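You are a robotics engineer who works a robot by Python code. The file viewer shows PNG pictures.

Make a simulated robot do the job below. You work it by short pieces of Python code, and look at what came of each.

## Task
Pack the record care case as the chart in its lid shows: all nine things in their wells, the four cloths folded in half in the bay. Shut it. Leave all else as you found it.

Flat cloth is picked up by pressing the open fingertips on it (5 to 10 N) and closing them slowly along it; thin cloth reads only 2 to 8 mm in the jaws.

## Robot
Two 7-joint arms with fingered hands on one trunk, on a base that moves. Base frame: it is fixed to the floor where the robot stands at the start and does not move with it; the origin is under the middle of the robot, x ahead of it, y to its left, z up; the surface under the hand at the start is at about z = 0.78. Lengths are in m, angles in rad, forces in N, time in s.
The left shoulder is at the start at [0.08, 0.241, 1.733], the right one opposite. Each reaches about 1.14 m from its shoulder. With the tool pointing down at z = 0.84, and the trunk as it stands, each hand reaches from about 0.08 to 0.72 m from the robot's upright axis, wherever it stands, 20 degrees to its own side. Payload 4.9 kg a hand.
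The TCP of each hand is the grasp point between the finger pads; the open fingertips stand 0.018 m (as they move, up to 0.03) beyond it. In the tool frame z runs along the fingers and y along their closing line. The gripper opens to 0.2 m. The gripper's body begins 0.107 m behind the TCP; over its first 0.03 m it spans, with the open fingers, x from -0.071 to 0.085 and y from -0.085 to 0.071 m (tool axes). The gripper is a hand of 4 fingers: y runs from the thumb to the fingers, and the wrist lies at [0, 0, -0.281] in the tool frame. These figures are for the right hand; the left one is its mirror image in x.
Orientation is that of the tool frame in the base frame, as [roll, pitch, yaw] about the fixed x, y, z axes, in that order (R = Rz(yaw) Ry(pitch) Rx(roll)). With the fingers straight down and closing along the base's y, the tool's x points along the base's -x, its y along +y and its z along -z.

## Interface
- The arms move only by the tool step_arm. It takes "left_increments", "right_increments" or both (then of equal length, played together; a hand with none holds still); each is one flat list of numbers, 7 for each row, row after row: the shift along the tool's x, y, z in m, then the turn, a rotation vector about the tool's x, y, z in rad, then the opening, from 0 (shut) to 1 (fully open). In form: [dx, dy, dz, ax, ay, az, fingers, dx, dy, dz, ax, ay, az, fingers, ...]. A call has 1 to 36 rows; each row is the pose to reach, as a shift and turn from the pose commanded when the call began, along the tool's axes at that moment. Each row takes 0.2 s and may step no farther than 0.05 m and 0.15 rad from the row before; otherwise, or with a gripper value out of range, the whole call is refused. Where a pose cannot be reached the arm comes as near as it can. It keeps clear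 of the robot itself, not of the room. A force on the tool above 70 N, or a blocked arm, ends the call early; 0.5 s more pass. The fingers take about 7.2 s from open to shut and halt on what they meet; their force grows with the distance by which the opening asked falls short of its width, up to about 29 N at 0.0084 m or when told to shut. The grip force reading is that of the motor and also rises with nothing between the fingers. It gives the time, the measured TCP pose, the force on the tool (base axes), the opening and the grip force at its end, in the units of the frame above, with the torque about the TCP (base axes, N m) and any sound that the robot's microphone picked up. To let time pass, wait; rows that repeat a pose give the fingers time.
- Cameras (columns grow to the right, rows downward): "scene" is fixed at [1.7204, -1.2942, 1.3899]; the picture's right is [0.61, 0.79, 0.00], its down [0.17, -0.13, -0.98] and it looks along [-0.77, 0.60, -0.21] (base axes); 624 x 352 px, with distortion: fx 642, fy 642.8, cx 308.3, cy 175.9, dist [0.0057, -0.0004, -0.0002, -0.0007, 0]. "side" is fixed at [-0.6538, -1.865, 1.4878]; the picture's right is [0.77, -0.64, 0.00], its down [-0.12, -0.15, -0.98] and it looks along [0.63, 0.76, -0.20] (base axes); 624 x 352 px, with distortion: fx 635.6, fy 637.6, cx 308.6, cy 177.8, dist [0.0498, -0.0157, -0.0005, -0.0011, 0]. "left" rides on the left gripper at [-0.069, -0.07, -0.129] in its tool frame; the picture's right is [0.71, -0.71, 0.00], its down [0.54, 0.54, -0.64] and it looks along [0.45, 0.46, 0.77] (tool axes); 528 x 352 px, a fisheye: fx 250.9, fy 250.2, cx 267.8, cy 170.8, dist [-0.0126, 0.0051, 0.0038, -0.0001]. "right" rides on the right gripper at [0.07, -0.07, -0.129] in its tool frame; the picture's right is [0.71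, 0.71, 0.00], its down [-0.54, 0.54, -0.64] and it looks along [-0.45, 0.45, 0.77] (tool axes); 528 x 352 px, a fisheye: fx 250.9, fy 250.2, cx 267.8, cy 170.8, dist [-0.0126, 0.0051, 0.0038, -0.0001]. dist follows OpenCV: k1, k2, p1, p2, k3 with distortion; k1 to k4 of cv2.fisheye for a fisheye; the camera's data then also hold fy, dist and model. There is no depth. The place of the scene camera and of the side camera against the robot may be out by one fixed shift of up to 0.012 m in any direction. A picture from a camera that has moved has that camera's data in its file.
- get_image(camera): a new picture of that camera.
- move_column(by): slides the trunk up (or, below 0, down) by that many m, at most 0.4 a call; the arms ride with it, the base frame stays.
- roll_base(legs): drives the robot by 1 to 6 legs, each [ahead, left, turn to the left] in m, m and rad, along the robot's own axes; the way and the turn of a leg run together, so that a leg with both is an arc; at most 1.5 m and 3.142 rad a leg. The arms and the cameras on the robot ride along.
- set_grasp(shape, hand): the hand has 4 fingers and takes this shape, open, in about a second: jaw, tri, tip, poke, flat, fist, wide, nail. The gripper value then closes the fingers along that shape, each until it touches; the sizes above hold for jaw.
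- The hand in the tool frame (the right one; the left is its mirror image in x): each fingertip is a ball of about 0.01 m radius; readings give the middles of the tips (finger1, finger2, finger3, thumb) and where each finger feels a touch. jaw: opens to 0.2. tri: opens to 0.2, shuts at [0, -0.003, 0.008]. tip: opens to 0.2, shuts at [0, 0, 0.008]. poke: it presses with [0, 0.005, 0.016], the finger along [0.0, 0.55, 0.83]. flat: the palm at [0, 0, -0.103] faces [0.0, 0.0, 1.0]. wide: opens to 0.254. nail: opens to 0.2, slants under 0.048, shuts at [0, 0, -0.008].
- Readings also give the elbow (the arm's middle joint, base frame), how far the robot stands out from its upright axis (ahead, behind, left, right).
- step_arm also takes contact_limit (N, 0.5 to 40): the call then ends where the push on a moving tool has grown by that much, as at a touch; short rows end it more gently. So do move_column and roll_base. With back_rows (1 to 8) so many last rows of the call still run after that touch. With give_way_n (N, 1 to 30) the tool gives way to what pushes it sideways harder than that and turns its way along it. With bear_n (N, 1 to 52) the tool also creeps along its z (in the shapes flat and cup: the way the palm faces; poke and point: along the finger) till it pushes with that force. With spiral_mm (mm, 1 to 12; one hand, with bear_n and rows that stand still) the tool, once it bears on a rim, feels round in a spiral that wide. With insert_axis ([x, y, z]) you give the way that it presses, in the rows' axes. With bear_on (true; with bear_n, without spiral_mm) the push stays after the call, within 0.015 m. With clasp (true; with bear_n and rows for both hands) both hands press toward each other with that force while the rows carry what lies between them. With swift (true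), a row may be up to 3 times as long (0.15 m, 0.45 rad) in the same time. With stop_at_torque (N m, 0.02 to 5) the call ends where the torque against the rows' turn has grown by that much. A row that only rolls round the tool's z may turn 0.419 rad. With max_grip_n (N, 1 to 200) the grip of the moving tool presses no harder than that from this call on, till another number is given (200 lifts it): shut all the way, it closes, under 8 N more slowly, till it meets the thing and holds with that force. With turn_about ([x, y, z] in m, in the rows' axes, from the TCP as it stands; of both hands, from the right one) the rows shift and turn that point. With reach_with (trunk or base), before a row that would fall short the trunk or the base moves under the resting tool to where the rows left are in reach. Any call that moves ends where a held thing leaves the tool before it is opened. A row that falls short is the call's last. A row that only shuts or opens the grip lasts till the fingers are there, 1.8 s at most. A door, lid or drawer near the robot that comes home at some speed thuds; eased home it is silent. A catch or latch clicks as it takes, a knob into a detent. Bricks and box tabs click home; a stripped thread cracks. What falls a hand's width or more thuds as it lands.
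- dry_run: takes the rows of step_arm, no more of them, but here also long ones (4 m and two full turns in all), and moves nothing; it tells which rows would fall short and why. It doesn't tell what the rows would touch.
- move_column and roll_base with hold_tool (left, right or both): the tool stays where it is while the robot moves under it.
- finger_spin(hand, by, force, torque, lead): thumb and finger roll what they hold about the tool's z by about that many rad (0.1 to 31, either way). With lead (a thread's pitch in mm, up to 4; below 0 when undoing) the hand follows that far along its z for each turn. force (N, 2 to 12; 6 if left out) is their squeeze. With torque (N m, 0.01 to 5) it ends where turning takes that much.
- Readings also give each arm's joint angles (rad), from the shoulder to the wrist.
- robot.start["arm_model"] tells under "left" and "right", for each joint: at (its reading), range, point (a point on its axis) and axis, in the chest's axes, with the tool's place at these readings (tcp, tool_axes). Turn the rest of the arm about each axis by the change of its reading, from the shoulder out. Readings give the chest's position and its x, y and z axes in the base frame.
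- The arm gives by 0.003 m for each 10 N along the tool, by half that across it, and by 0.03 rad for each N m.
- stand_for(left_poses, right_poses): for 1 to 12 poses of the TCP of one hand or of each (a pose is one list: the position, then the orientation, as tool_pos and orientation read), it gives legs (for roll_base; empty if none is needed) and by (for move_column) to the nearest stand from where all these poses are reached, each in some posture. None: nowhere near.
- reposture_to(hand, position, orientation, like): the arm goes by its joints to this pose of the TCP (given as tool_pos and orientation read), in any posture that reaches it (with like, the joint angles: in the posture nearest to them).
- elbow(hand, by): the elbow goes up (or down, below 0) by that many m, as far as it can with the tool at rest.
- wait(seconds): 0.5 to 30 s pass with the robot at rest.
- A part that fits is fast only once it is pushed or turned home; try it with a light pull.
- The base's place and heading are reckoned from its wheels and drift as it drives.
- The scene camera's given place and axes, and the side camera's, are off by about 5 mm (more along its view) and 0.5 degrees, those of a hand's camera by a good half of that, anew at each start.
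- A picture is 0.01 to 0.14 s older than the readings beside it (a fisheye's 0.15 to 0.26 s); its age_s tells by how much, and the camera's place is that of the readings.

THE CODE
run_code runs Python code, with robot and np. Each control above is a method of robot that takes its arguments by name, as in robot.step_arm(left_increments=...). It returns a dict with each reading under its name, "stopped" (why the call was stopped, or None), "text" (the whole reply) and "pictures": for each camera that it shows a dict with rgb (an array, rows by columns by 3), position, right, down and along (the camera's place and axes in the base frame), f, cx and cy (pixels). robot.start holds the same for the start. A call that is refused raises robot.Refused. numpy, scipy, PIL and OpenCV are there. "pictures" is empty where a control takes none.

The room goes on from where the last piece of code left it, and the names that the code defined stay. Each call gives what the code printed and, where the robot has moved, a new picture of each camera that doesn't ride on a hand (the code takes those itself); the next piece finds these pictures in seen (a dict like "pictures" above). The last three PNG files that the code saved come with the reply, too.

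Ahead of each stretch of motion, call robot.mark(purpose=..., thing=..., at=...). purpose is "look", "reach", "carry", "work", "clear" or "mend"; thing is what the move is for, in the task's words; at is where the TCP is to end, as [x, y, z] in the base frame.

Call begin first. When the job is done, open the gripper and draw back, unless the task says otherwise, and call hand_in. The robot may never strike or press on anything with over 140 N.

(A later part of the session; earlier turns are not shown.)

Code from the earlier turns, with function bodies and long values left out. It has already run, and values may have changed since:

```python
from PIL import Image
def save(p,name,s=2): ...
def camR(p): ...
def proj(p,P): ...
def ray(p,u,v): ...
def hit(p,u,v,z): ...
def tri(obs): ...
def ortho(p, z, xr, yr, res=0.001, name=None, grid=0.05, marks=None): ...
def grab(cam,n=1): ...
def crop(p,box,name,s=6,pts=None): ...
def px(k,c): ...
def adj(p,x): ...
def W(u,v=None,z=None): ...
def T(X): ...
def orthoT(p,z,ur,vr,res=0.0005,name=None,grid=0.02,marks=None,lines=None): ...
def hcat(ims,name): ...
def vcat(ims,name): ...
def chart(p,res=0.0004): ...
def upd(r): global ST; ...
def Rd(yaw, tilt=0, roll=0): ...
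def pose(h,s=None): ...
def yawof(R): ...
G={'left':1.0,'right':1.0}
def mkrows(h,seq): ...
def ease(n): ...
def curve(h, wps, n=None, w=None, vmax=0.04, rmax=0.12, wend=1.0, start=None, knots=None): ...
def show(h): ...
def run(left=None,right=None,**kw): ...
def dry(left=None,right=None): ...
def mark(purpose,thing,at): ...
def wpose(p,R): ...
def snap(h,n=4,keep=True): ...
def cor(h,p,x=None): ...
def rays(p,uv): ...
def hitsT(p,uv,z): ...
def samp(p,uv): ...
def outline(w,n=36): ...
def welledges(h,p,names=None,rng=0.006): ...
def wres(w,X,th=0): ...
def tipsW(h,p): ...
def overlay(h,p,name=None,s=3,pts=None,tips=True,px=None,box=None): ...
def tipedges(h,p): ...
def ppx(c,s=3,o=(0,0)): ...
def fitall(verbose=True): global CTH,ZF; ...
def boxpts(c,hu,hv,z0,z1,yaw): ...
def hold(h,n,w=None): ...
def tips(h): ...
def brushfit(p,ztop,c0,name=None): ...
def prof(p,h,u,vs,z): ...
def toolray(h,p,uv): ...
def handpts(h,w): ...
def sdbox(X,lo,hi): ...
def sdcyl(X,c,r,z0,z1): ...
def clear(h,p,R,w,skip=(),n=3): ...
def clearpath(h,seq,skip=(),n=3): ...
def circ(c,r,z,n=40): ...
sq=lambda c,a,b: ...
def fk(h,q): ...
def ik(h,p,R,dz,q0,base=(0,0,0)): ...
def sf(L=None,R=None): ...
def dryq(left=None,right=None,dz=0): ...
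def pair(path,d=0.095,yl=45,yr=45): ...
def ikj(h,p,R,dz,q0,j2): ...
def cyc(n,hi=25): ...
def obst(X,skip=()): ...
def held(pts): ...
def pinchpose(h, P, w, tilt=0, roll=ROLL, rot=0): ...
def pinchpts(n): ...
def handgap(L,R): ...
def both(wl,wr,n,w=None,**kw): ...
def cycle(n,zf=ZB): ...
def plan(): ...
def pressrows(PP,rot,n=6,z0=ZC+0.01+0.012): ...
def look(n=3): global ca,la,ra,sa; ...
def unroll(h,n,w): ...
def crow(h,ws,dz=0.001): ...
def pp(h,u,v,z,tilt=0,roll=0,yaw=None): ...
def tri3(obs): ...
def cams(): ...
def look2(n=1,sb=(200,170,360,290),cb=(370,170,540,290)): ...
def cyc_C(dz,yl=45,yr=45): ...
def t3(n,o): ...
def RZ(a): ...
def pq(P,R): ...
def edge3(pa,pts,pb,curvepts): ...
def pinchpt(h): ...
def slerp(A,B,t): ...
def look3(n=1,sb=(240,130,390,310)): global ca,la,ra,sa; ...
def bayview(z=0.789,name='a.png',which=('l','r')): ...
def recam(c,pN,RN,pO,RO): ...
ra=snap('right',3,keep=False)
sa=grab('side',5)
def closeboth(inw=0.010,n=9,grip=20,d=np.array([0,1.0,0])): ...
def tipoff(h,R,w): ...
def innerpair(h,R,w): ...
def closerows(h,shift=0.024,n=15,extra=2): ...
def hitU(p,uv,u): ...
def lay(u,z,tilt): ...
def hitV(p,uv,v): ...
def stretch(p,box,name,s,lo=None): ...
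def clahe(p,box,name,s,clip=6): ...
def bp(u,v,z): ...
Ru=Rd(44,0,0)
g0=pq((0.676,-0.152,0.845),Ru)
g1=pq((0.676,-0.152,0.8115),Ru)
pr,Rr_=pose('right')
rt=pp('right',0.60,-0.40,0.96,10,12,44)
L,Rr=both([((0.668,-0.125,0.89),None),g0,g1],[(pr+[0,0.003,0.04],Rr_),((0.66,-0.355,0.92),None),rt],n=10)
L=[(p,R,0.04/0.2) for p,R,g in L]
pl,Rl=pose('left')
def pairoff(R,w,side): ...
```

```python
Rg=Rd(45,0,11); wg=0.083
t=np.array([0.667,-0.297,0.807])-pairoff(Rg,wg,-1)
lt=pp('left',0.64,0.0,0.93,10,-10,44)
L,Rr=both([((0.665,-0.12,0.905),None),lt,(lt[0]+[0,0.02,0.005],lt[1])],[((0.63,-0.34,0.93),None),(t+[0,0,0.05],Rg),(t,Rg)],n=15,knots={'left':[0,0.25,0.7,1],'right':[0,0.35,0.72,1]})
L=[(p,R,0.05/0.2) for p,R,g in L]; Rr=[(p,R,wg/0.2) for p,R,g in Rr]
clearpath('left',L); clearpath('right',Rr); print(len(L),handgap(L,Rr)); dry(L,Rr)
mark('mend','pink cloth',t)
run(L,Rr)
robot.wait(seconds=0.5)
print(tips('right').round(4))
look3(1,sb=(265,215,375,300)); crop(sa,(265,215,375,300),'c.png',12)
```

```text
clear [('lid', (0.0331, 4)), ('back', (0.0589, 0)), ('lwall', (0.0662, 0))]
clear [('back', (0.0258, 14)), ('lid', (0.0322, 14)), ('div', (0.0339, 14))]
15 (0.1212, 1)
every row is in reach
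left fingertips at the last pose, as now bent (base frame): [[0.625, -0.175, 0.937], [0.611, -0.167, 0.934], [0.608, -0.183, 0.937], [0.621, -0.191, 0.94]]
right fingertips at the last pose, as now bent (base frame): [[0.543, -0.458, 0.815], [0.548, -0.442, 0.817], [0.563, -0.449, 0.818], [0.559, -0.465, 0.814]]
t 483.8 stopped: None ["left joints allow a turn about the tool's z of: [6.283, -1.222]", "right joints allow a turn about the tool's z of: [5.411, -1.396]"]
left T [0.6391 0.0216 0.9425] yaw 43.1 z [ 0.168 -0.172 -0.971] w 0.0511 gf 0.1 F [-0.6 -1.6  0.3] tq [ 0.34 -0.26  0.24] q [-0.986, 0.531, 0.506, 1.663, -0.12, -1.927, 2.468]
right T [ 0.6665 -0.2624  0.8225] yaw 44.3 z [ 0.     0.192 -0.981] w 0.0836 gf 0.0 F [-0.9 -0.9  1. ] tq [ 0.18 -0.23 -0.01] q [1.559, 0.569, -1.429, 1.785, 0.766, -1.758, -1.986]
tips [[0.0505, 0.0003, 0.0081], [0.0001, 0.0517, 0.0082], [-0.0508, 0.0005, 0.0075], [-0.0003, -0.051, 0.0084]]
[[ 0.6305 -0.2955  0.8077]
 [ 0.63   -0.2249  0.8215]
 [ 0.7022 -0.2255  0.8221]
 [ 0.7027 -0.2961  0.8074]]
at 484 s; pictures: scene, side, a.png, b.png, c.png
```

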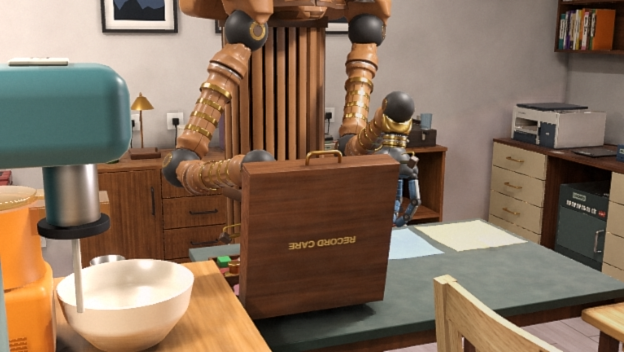

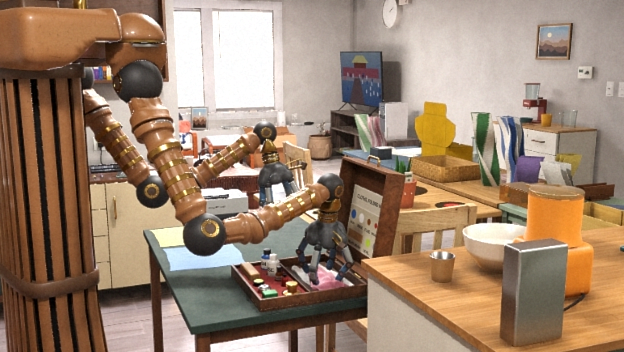

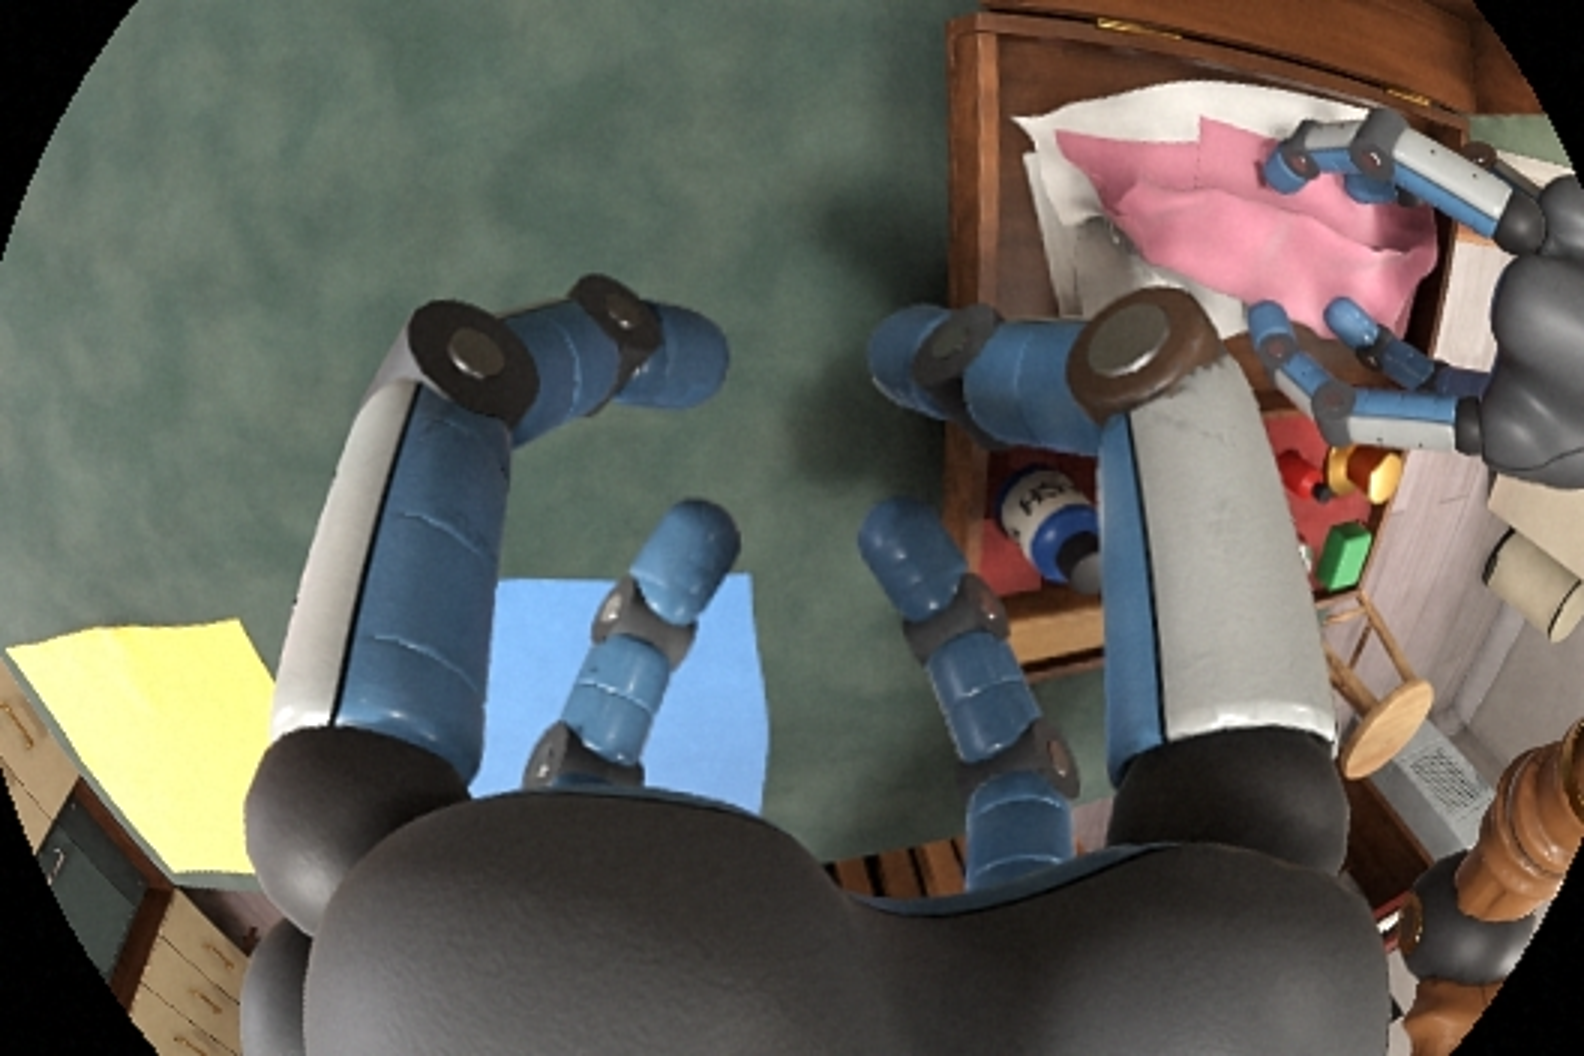

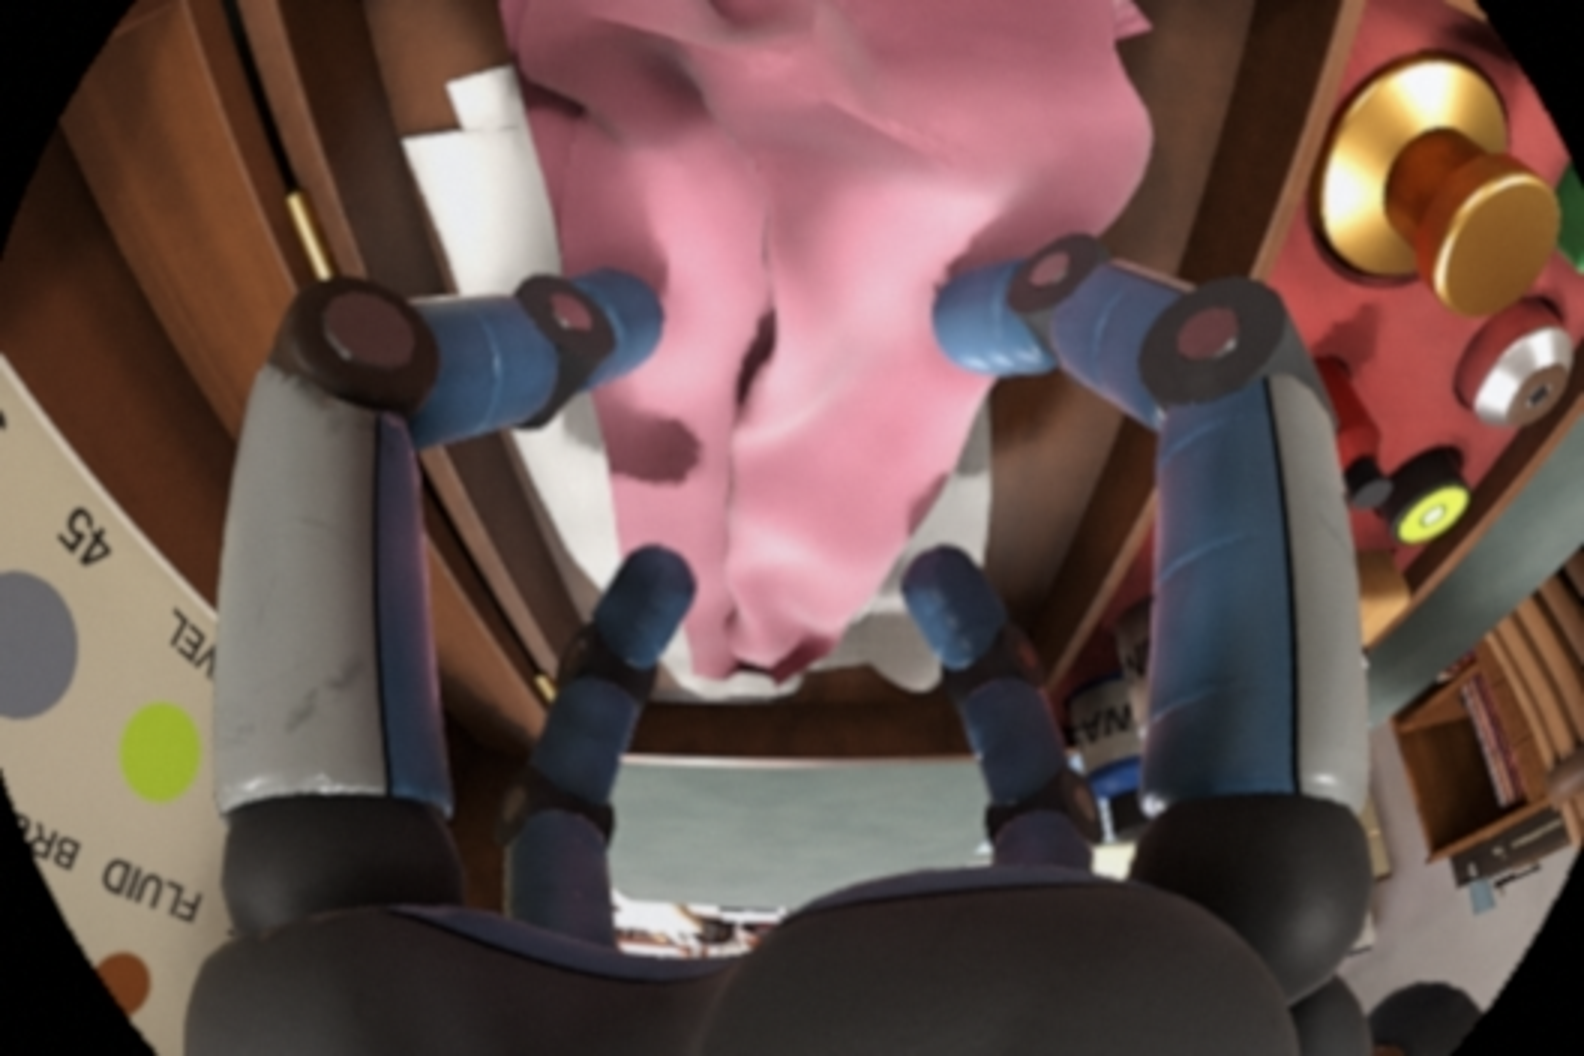

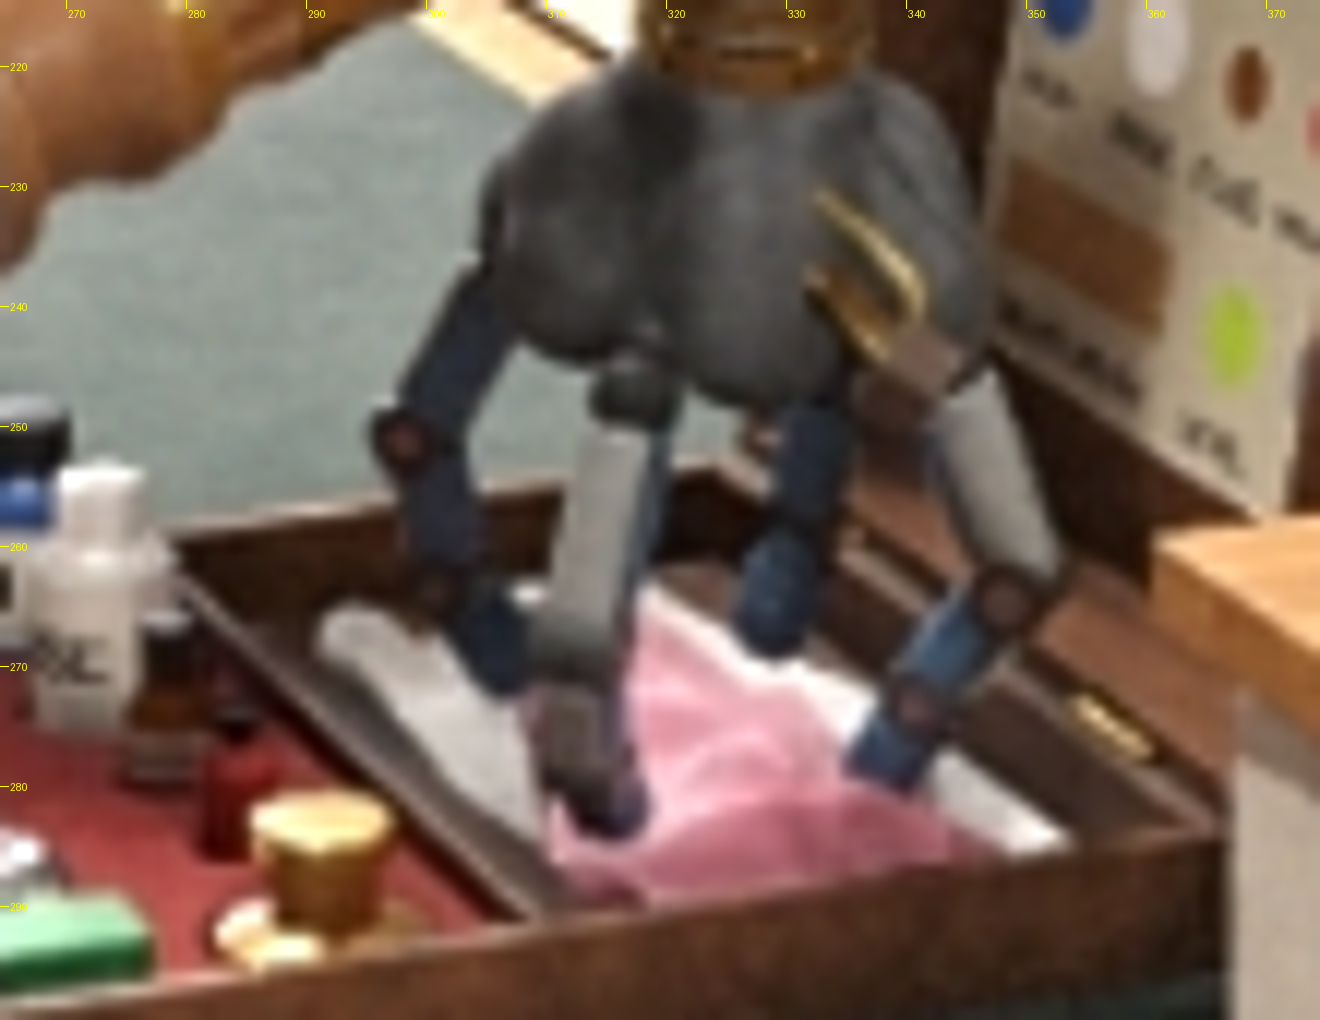

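```python
def gatherrows(h,side,shift,n,dz=0.0,extra=2):
    p,R=pose(h); z=R[:,2]; d=np.array([0,side*1.0,0]); d=d-z*(d@z); d/=np.linalg.norm(d)
    return [(p+d*shift*min(1,(i+1)/n)-[0,0,dz],R,0.0) for i in range(n+extra)]
r=run(None,gatherrows('right',-1,0.026,14,0.002),max_grip_n=9)
print(tips('right').round(4))
look3(1,sb=(265,215,375,300)); ra0=ra
pr,Rr_=pose('right')
run(None,curve('right',[(pr+[0,0.004,0.04],Rr_)],n=5))
robot.wait(seconds=0.5)
look3(1,sb=(265,215,375,300)); crop(sa,(265,215,375,300),'c.png',12)
```

```text
t 488.1 stopped: None ["right joints allow a turn about the tool's z of: [5.411, -1.222]"]
right T [ 0.667  -0.288   0.8157] yaw 44.2 z [ 0.001  0.192 -0.981] w 0.0 gf 9.3 F [-0.9  2.1  3. ] tq [-0.25 -0.07 -0.11] q [1.588, 0.579, -1.428, 1.756, 0.777, -1.744, -2.037]
tips [[0.0148, 0.0007, 0.0115], [-0.0013, 0.0137, 0.0108], [-0.0056, 0.0004, 0.0105], [-0.0002, -0.0131, 0.0101]]
[[ 0.656  -0.2955  0.8025]
 [ 0.6583 -0.2754  0.8071]
 [ 0.6707 -0.2818  0.8062]
 [ 0.6764 -0.295   0.804 ]]
t 489.7 stopped: None ["right joints allow a turn about the tool's z of: [5.236, -1.222]"]
right T [ 0.6673 -0.2841  0.8555] yaw 44.2 z [ 0.001  0.191 -0.982] w 0.0 gf 9.5 F [-0.6 -0.4 -1. ] tq [ 0.07 -0.12 -0.15] q [1.562, 0.606, -1.386, 1.822, 0.813, -1.812, -1.984]
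at 490 s; pictures: scene, side, a.png, b.png, c.png
```

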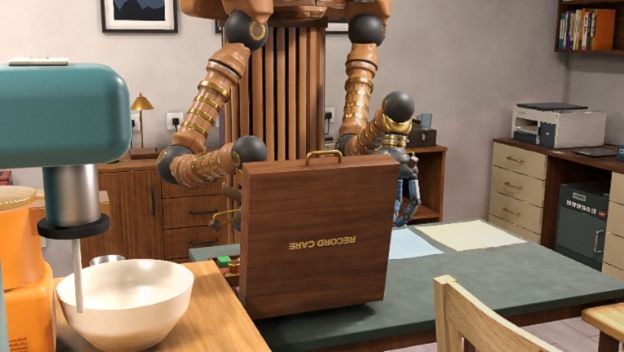

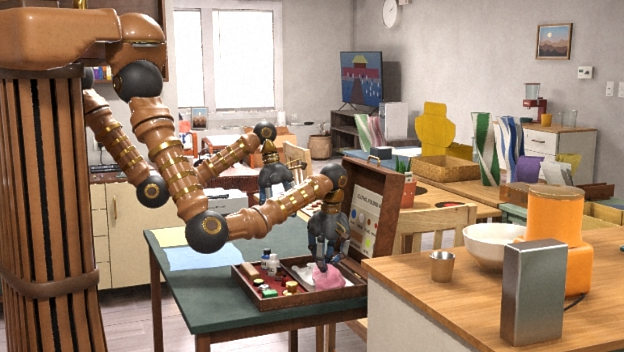

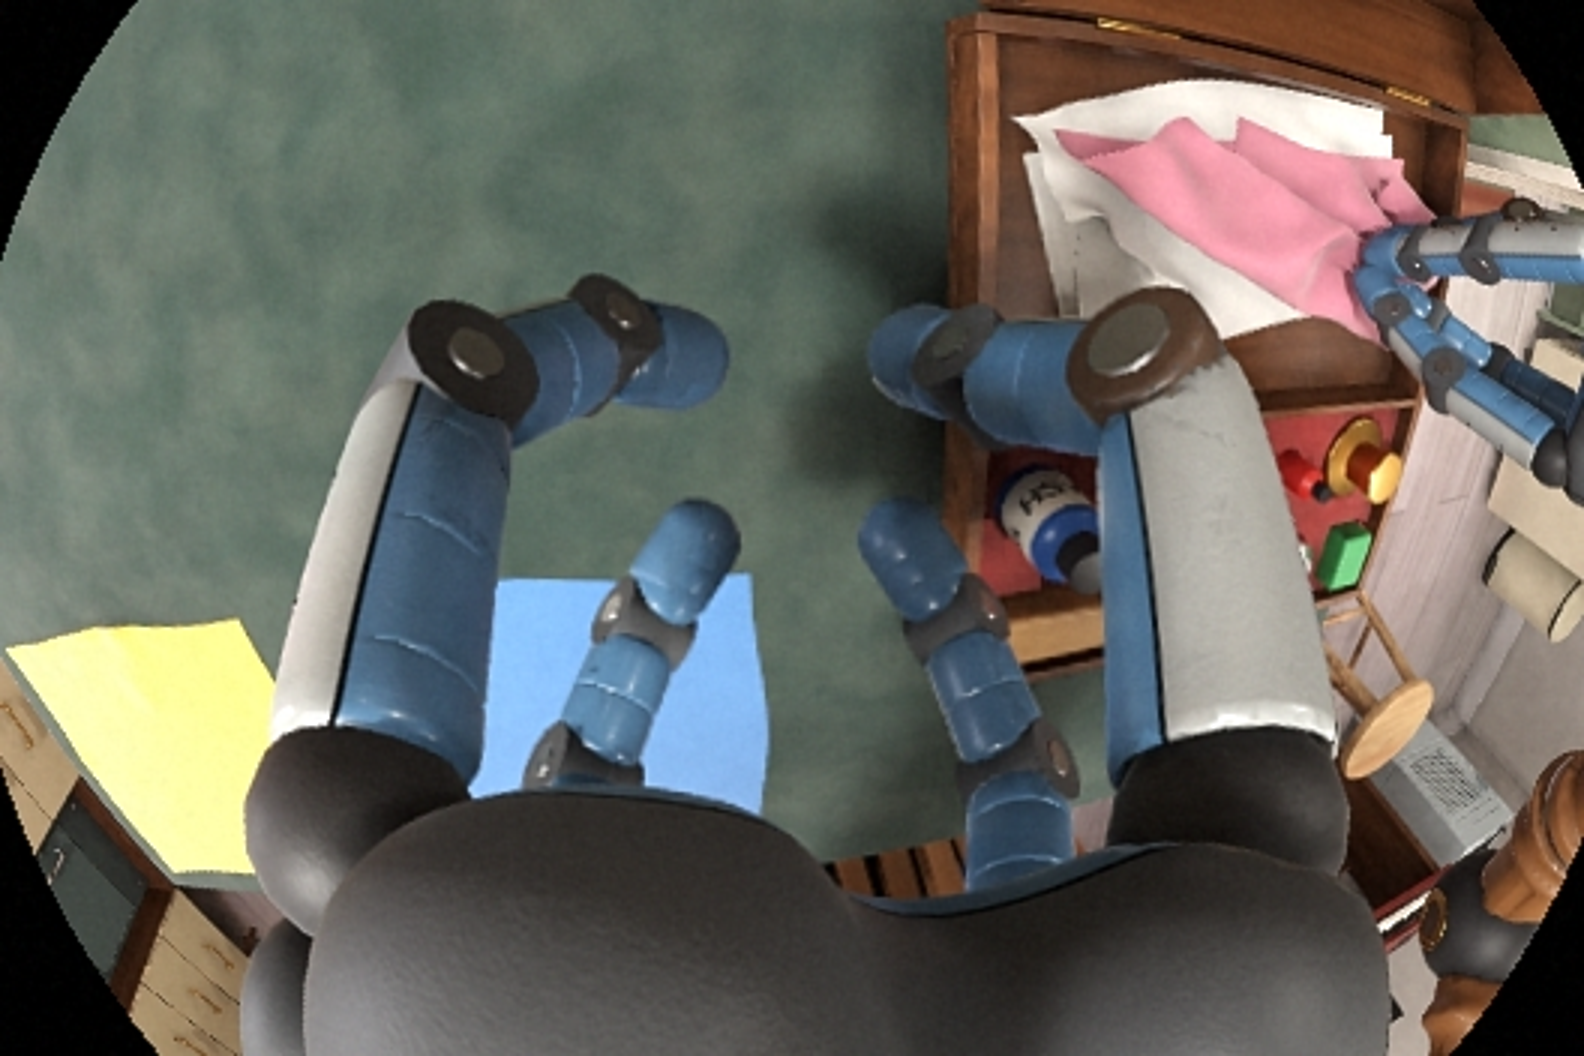

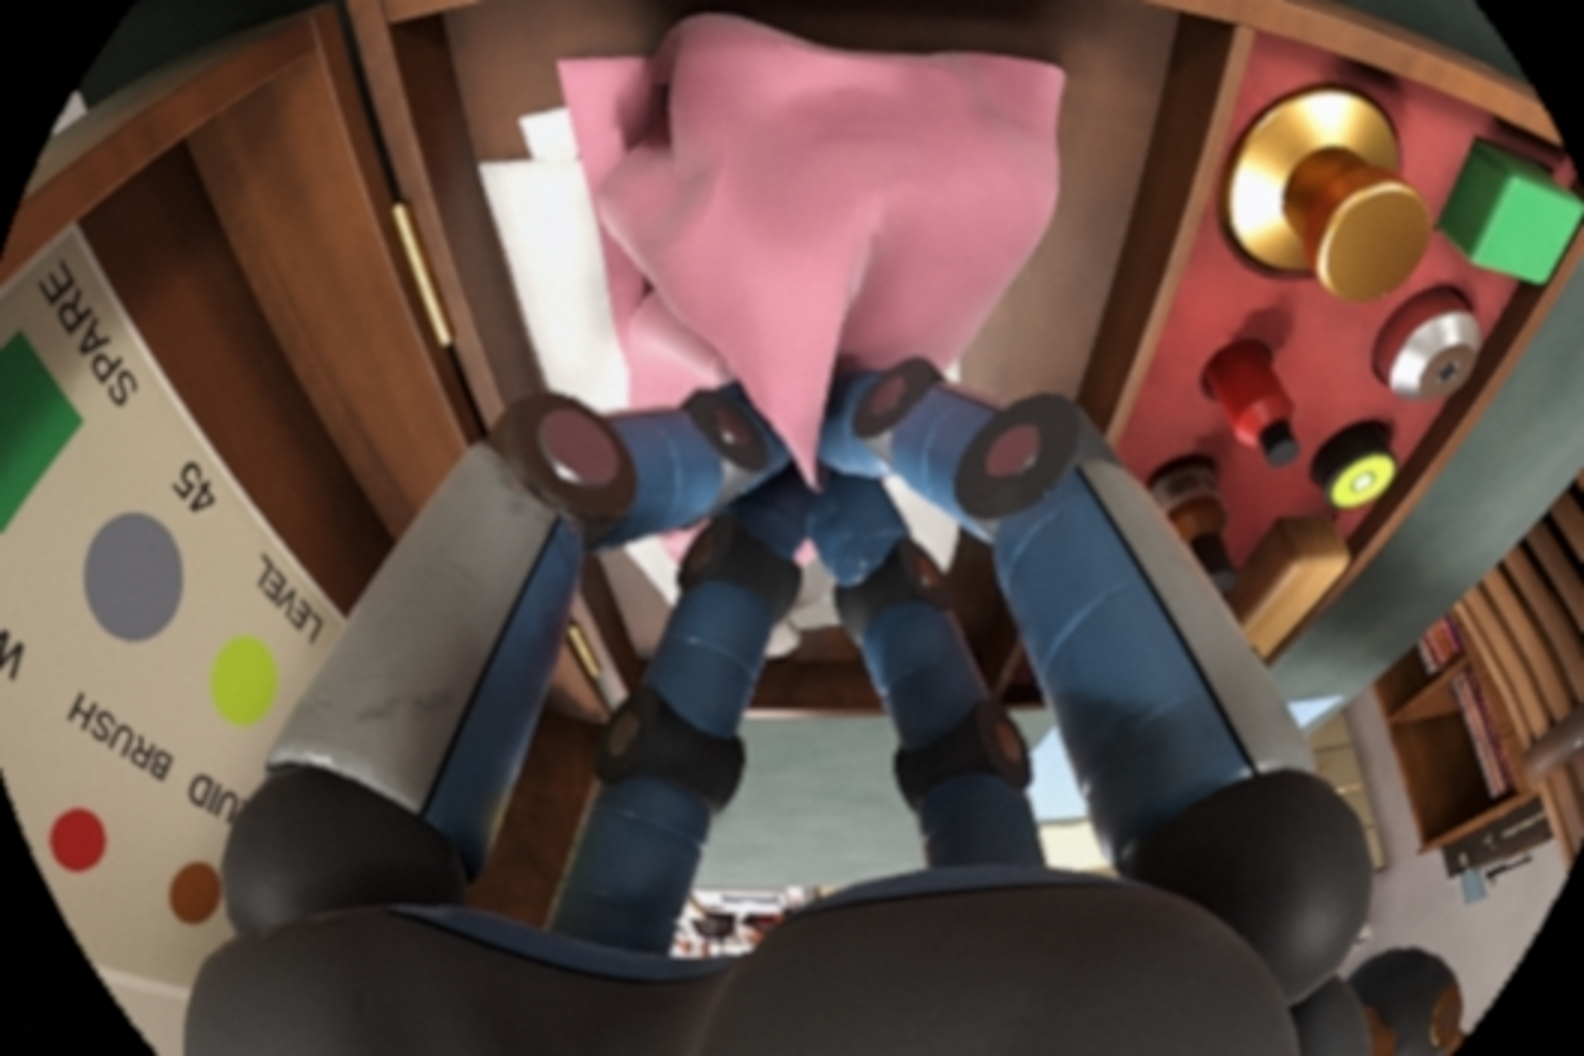

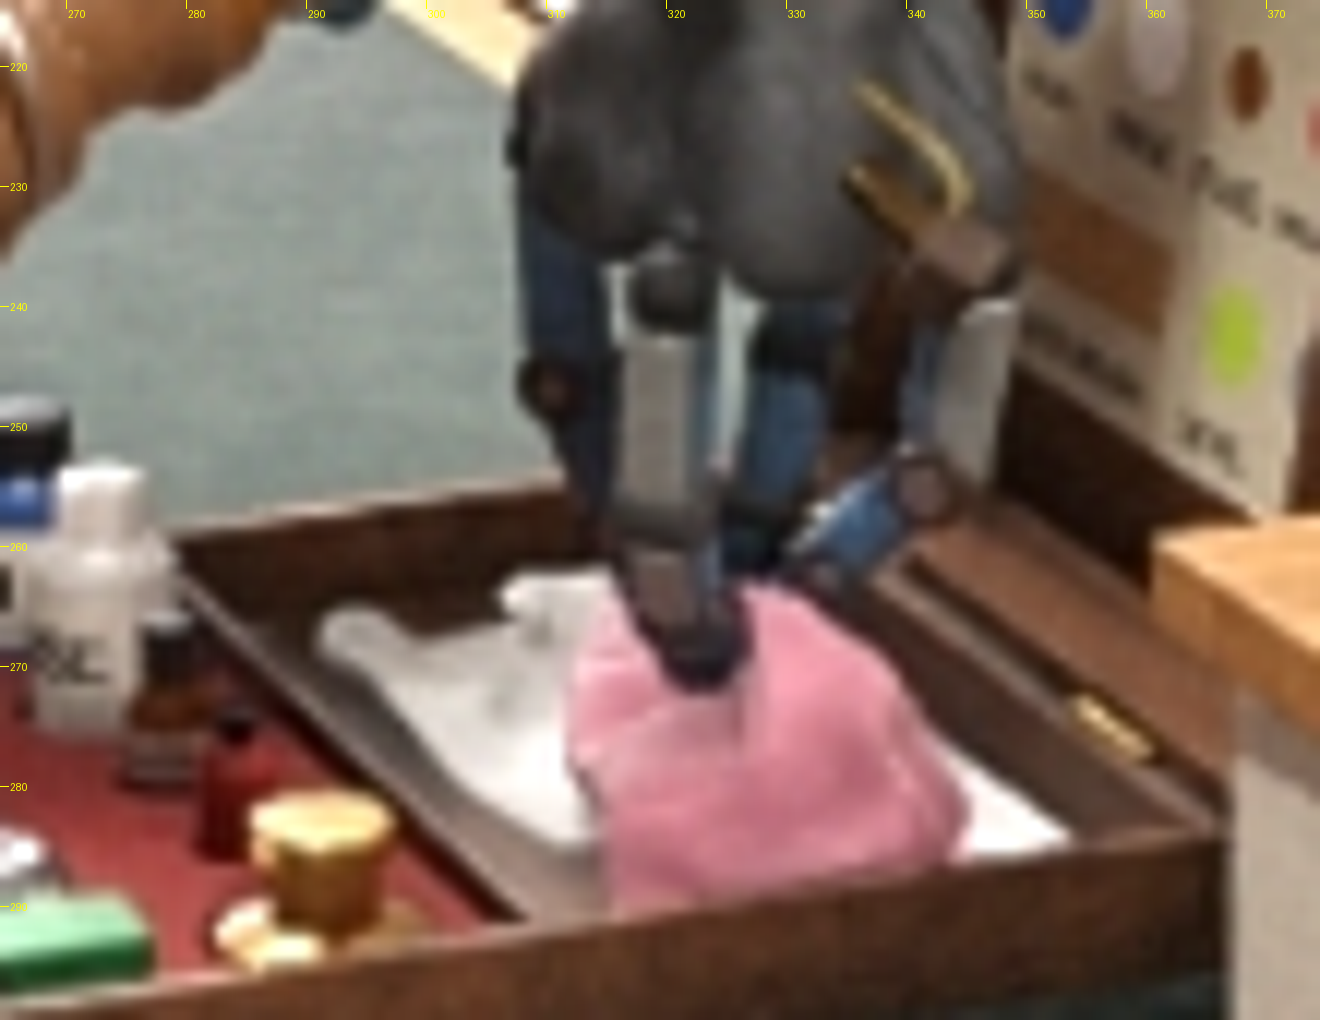

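```python
pr,Rr_=pose('right')
Rt=Rd(45,12,6)
lt=pp('left',0.64,0.10,0.95,10,-10,44)
L,Rr=both([lt],[((0.668,-0.262,0.92),None),((0.672,-0.22,1.0),None),((0.672,-0.20,1.06),Rt)],n=16)
clearpath('right',Rr); print(handgap(L,Rr)); dry(L,Rr)
mark('mend','pink cloth',(0.672,-0.20,1.06))
run(L,Rr)
robot.wait(seconds=1.0)
look3(1,sb=(255,150,375,300)); crop(sa,(255,150,375,300),'c.png',8)
```

```text
clear [('counter', (0.049, 0)), ('lid', (0.0653, 0)), ('back', (0.0688, 0))]
(0.1959, 9)
every row is in reach
left fingertips at the last pose, as now bent (base frame): [[0.671, -0.088, 0.95], [0.626, -0.072, 0.941], [0.608, -0.117, 0.949], [0.654, -0.133, 0.958]]
right fingertips at the last pose, as now bent (base frame): [[0.566, -0.404, 1.046], [0.574, -0.386, 1.049], [0.583, -0.395, 1.051], [0.585, -0.409, 1.052]]
t 494.0 stopped: None ["left joints allow a turn about the tool's z of: [6.283, -1.571]", "right joints allow a turn about the tool's z of: [4.538, -1.745]"]
left T [0.6392 0.1016 0.9571] yaw 43.1 z [ 0.175 -0.174 -0.969] w 0.0511 gf 0.1 F [-0.1 -0.9  1.2] tq [ 0.24 -0.11  0.05] q [-0.89, 0.511, 0.536, 1.745, -0.098, -1.997, 2.346]
right T [ 0.6717 -0.2005  1.0599] yaw 46.2 z [ 0.204  0.109 -0.973] w 0.0 gf 8.9 F [ 0.2  0.3 -0.1] tq [ 0.03  0.03 -0.16] q [1.41, 1.1, -1.457, 2.203, 1.115, -1.724, -1.382]
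at 495 s; pictures: scene, side, a.png, b.png, c.png
```

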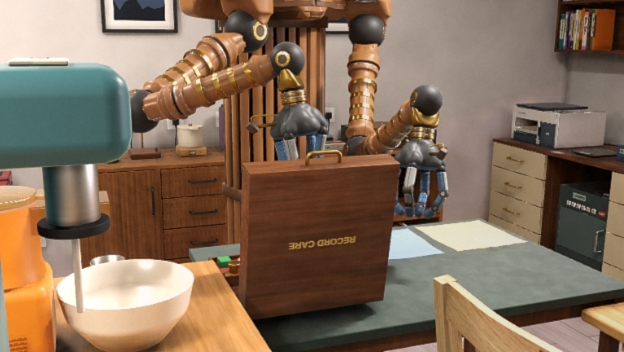

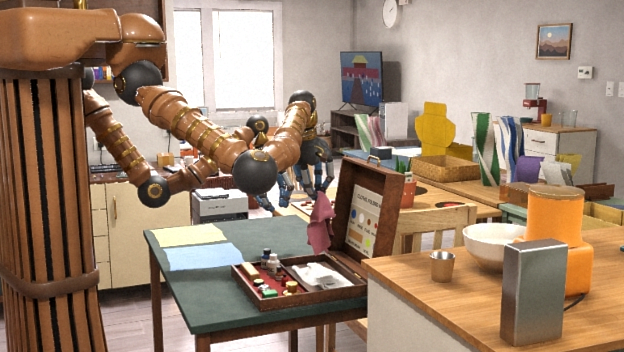

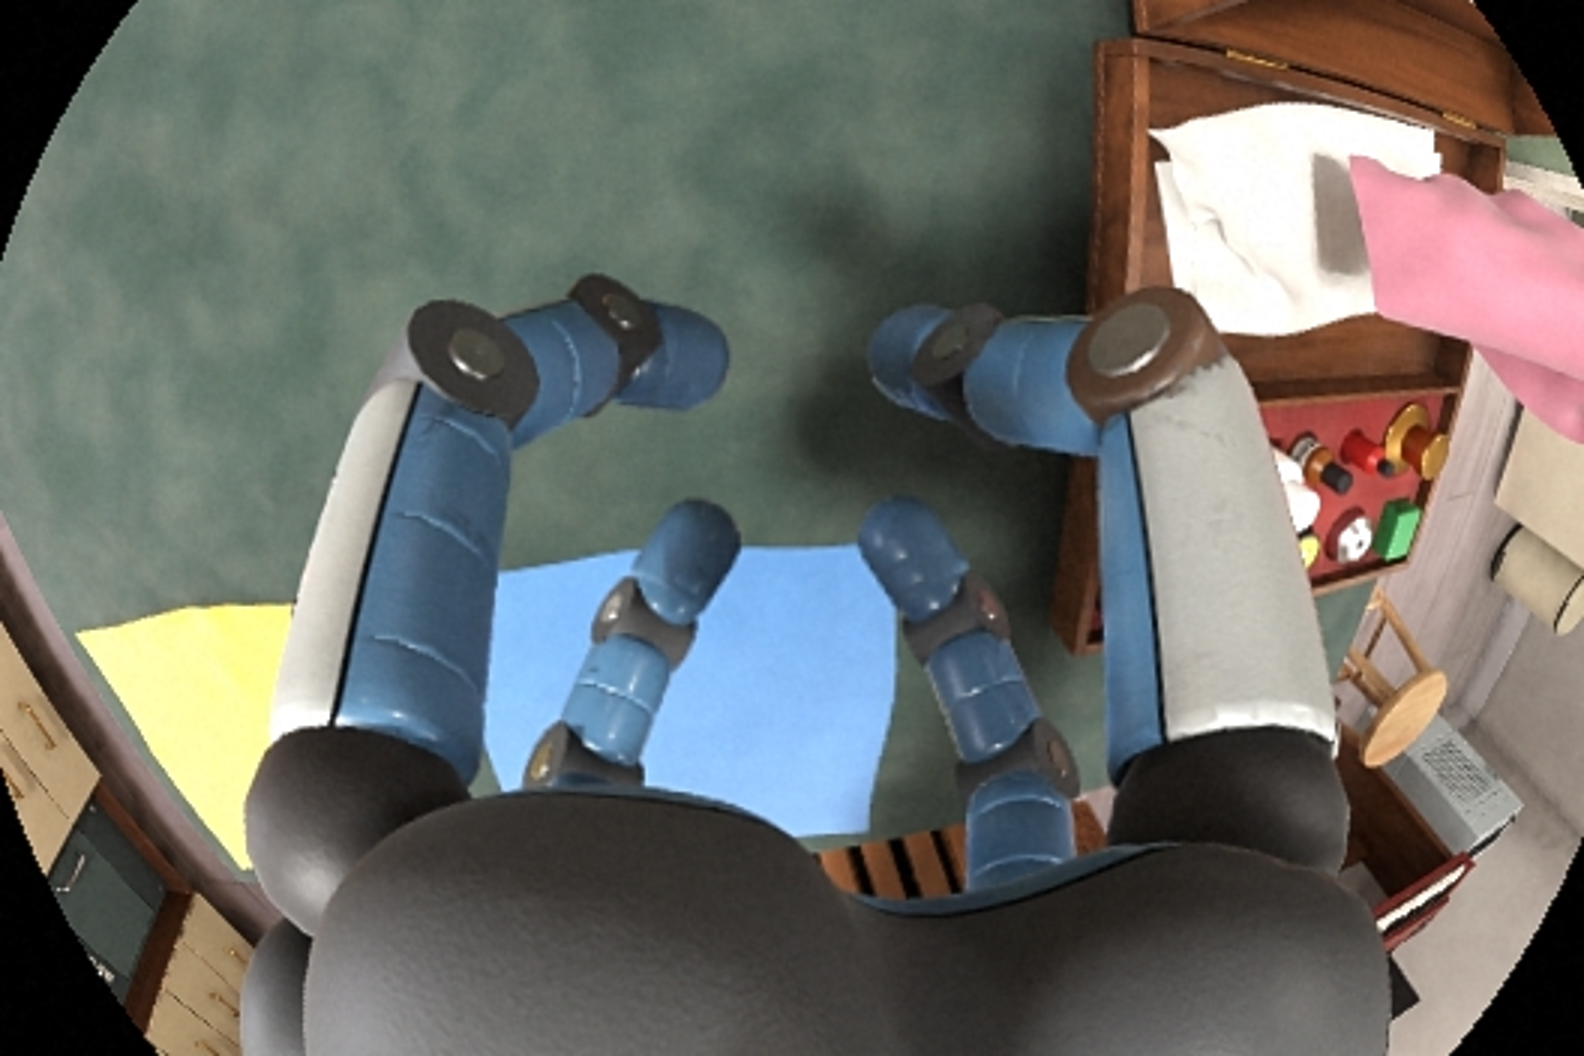

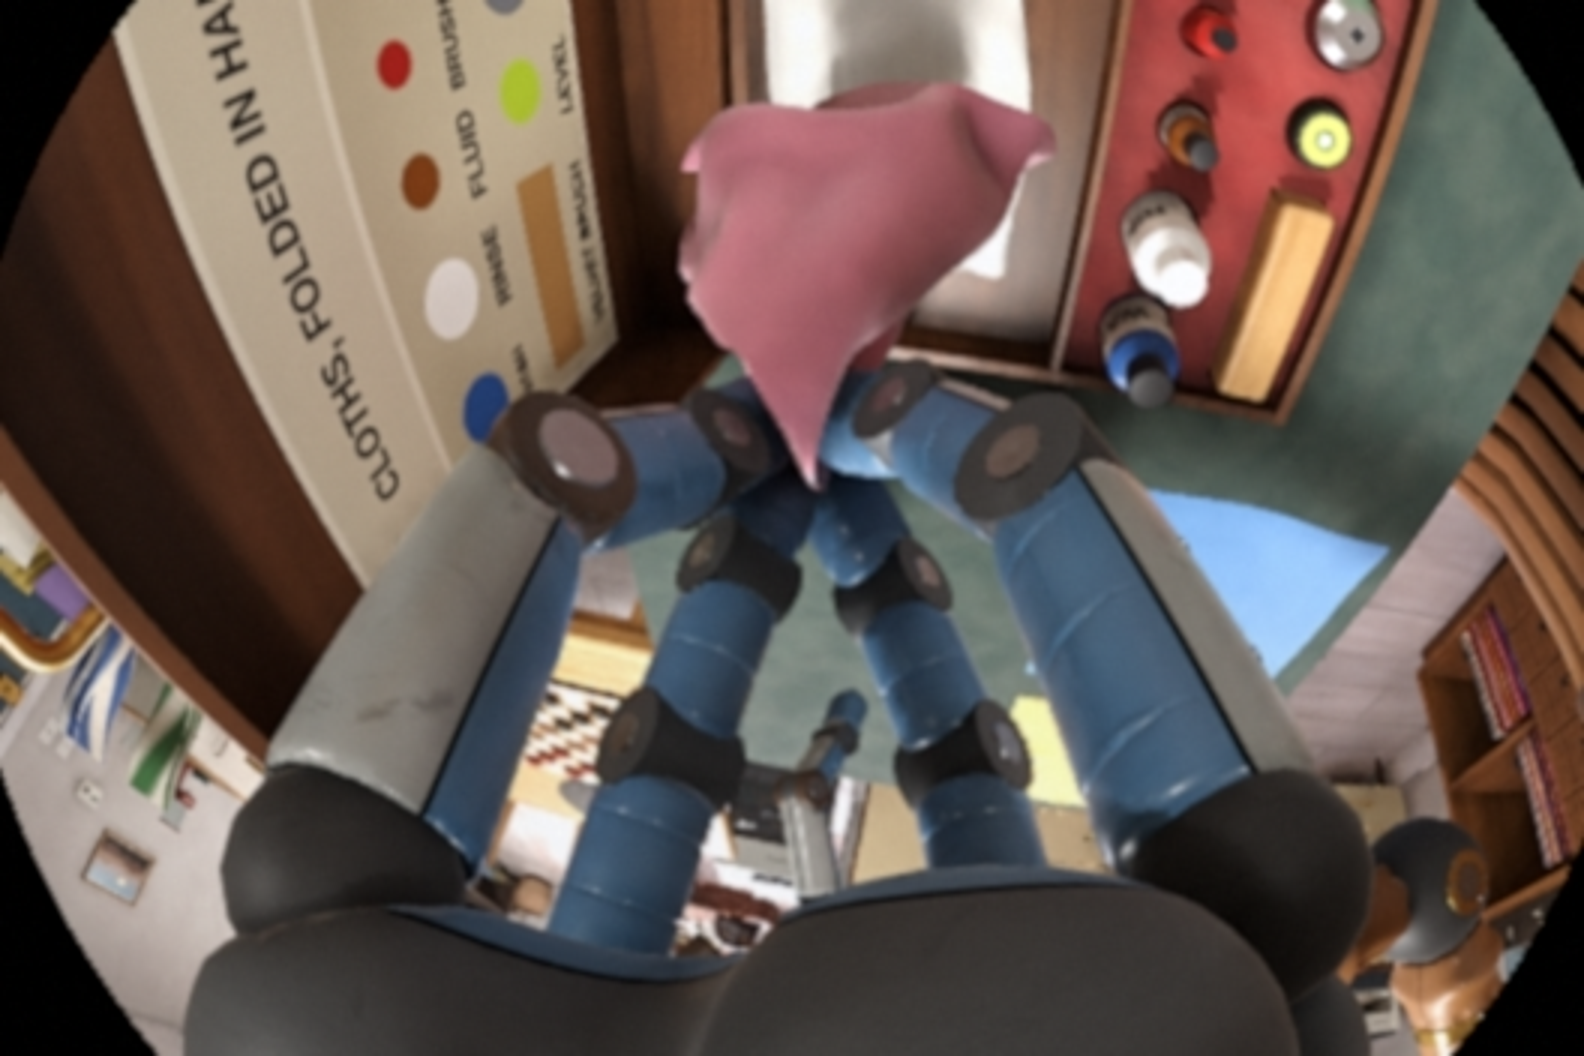

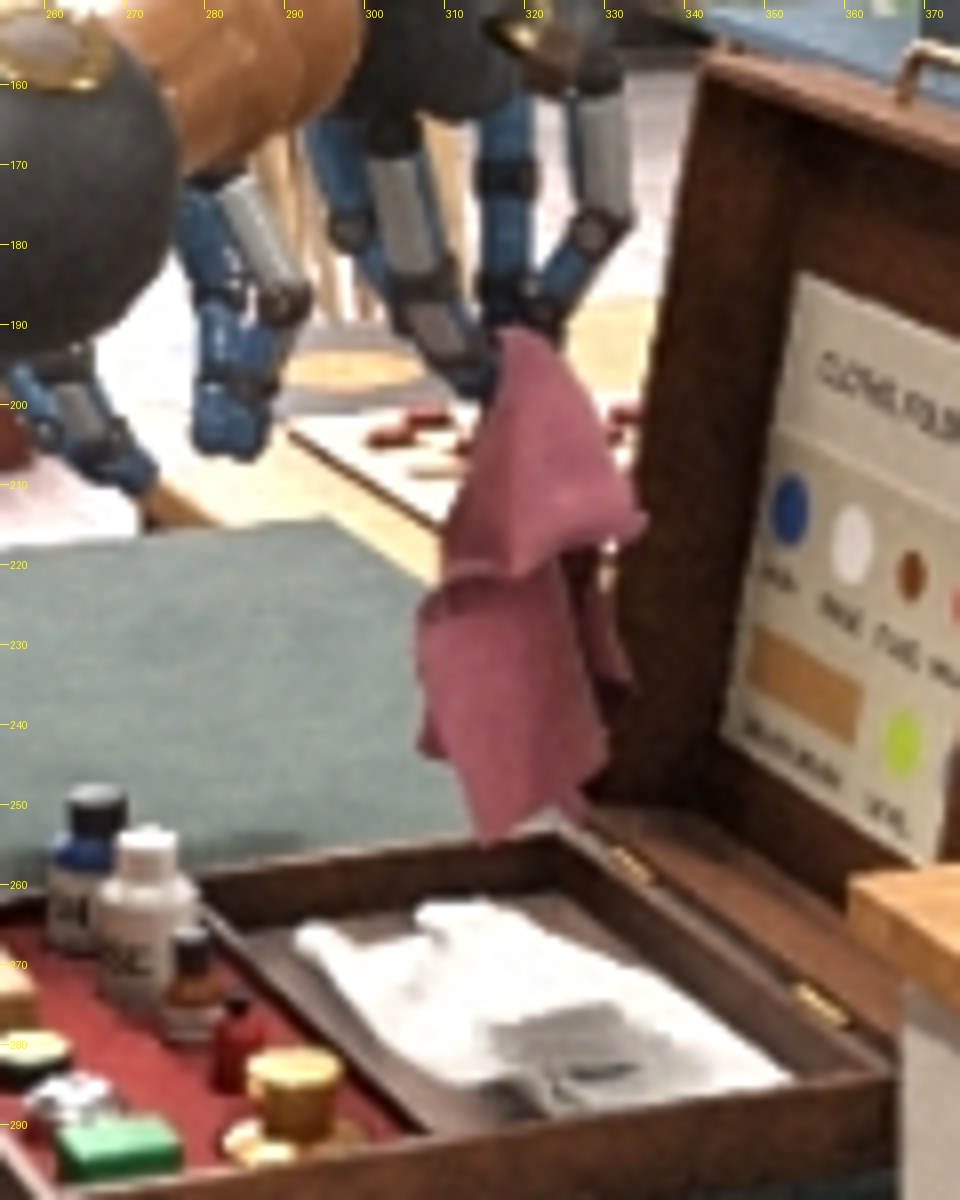

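```python
Rt=Rd(45,5,0)
lt=pp('left',0.66,0.46,0.97,5,-10,30)
L,Rr=both([lt],[((0.655,-0.05,1.065),None),((0.66,0.20,1.045),Rt)],n=16)
clearpath('right',Rr); print(handgap(L,Rr)); dry(L,Rr)
mark('mend','pink cloth',(0.66,0.20,1.045))
run(L,Rr)
robot.wait(seconds=1.0)
look3(2,sb=(225,140,325,250)); ca=grab('scene',2)
crop(sa,(225,150,315,245),'t1.png',9); crop(ca,(405,150,495,260),'t2.png',8)
hcat([Image.open('t1.png'),Image.open('t2.png')],'c.png')
Image.open('a.png').save('a.png'); Image.open('b.png').save('b.png'); Image.open('c.png').save('c.png')
```

```text
clear [('lid', (0.1008, 0)), ('wash', (0.2074, 4)), ('rinse', (0.2126, 2))]
(0.1463, 15)
every row is in reach
left fingertips at the last pose, as now bent (base frame): [[0.803, 0.24, 0.969], [0.763, 0.267, 0.962], [0.736, 0.227, 0.969], [0.777, 0.2, 0.976]]
right fingertips at the last pose, as now bent (base frame): [[0.677, -0.02, 1.033], [0.686, -0.002, 1.033], [0.695, -0.012, 1.034], [0.697, -0.026, 1.035]]
t 499.2 stopped: None ["left joints allow a turn about the tool's z of: [4.189, -2.094]", "right joints allow a turn about the tool's z of: [4.014, -2.269]"]
left T [0.6591 0.4614 0.9773] yaw 29.5 z [ 0.085 -0.183 -0.979] w 0.0511 gf 0.0 F [ 0.4 -1.1  0.5] tq [ 0.28  0.01 -0.03] q [-0.604, 1.04, 1.253, 1.473, -0.815, -1.897, 1.105]
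right T [0.6597 0.2007 1.0448] yaw 45.1 z [ 0.092  0.001 -0.996] w 0.0 gf 8.8 F [0.2 0.3 0. ] tq [-0.01  0.11 -0.19] q [0.422, 1.264, -1.442, 1.707, 1.18, -1.73, -0.817]
at 501 s; pictures: scene, side, a.png, b.png, c.png
```

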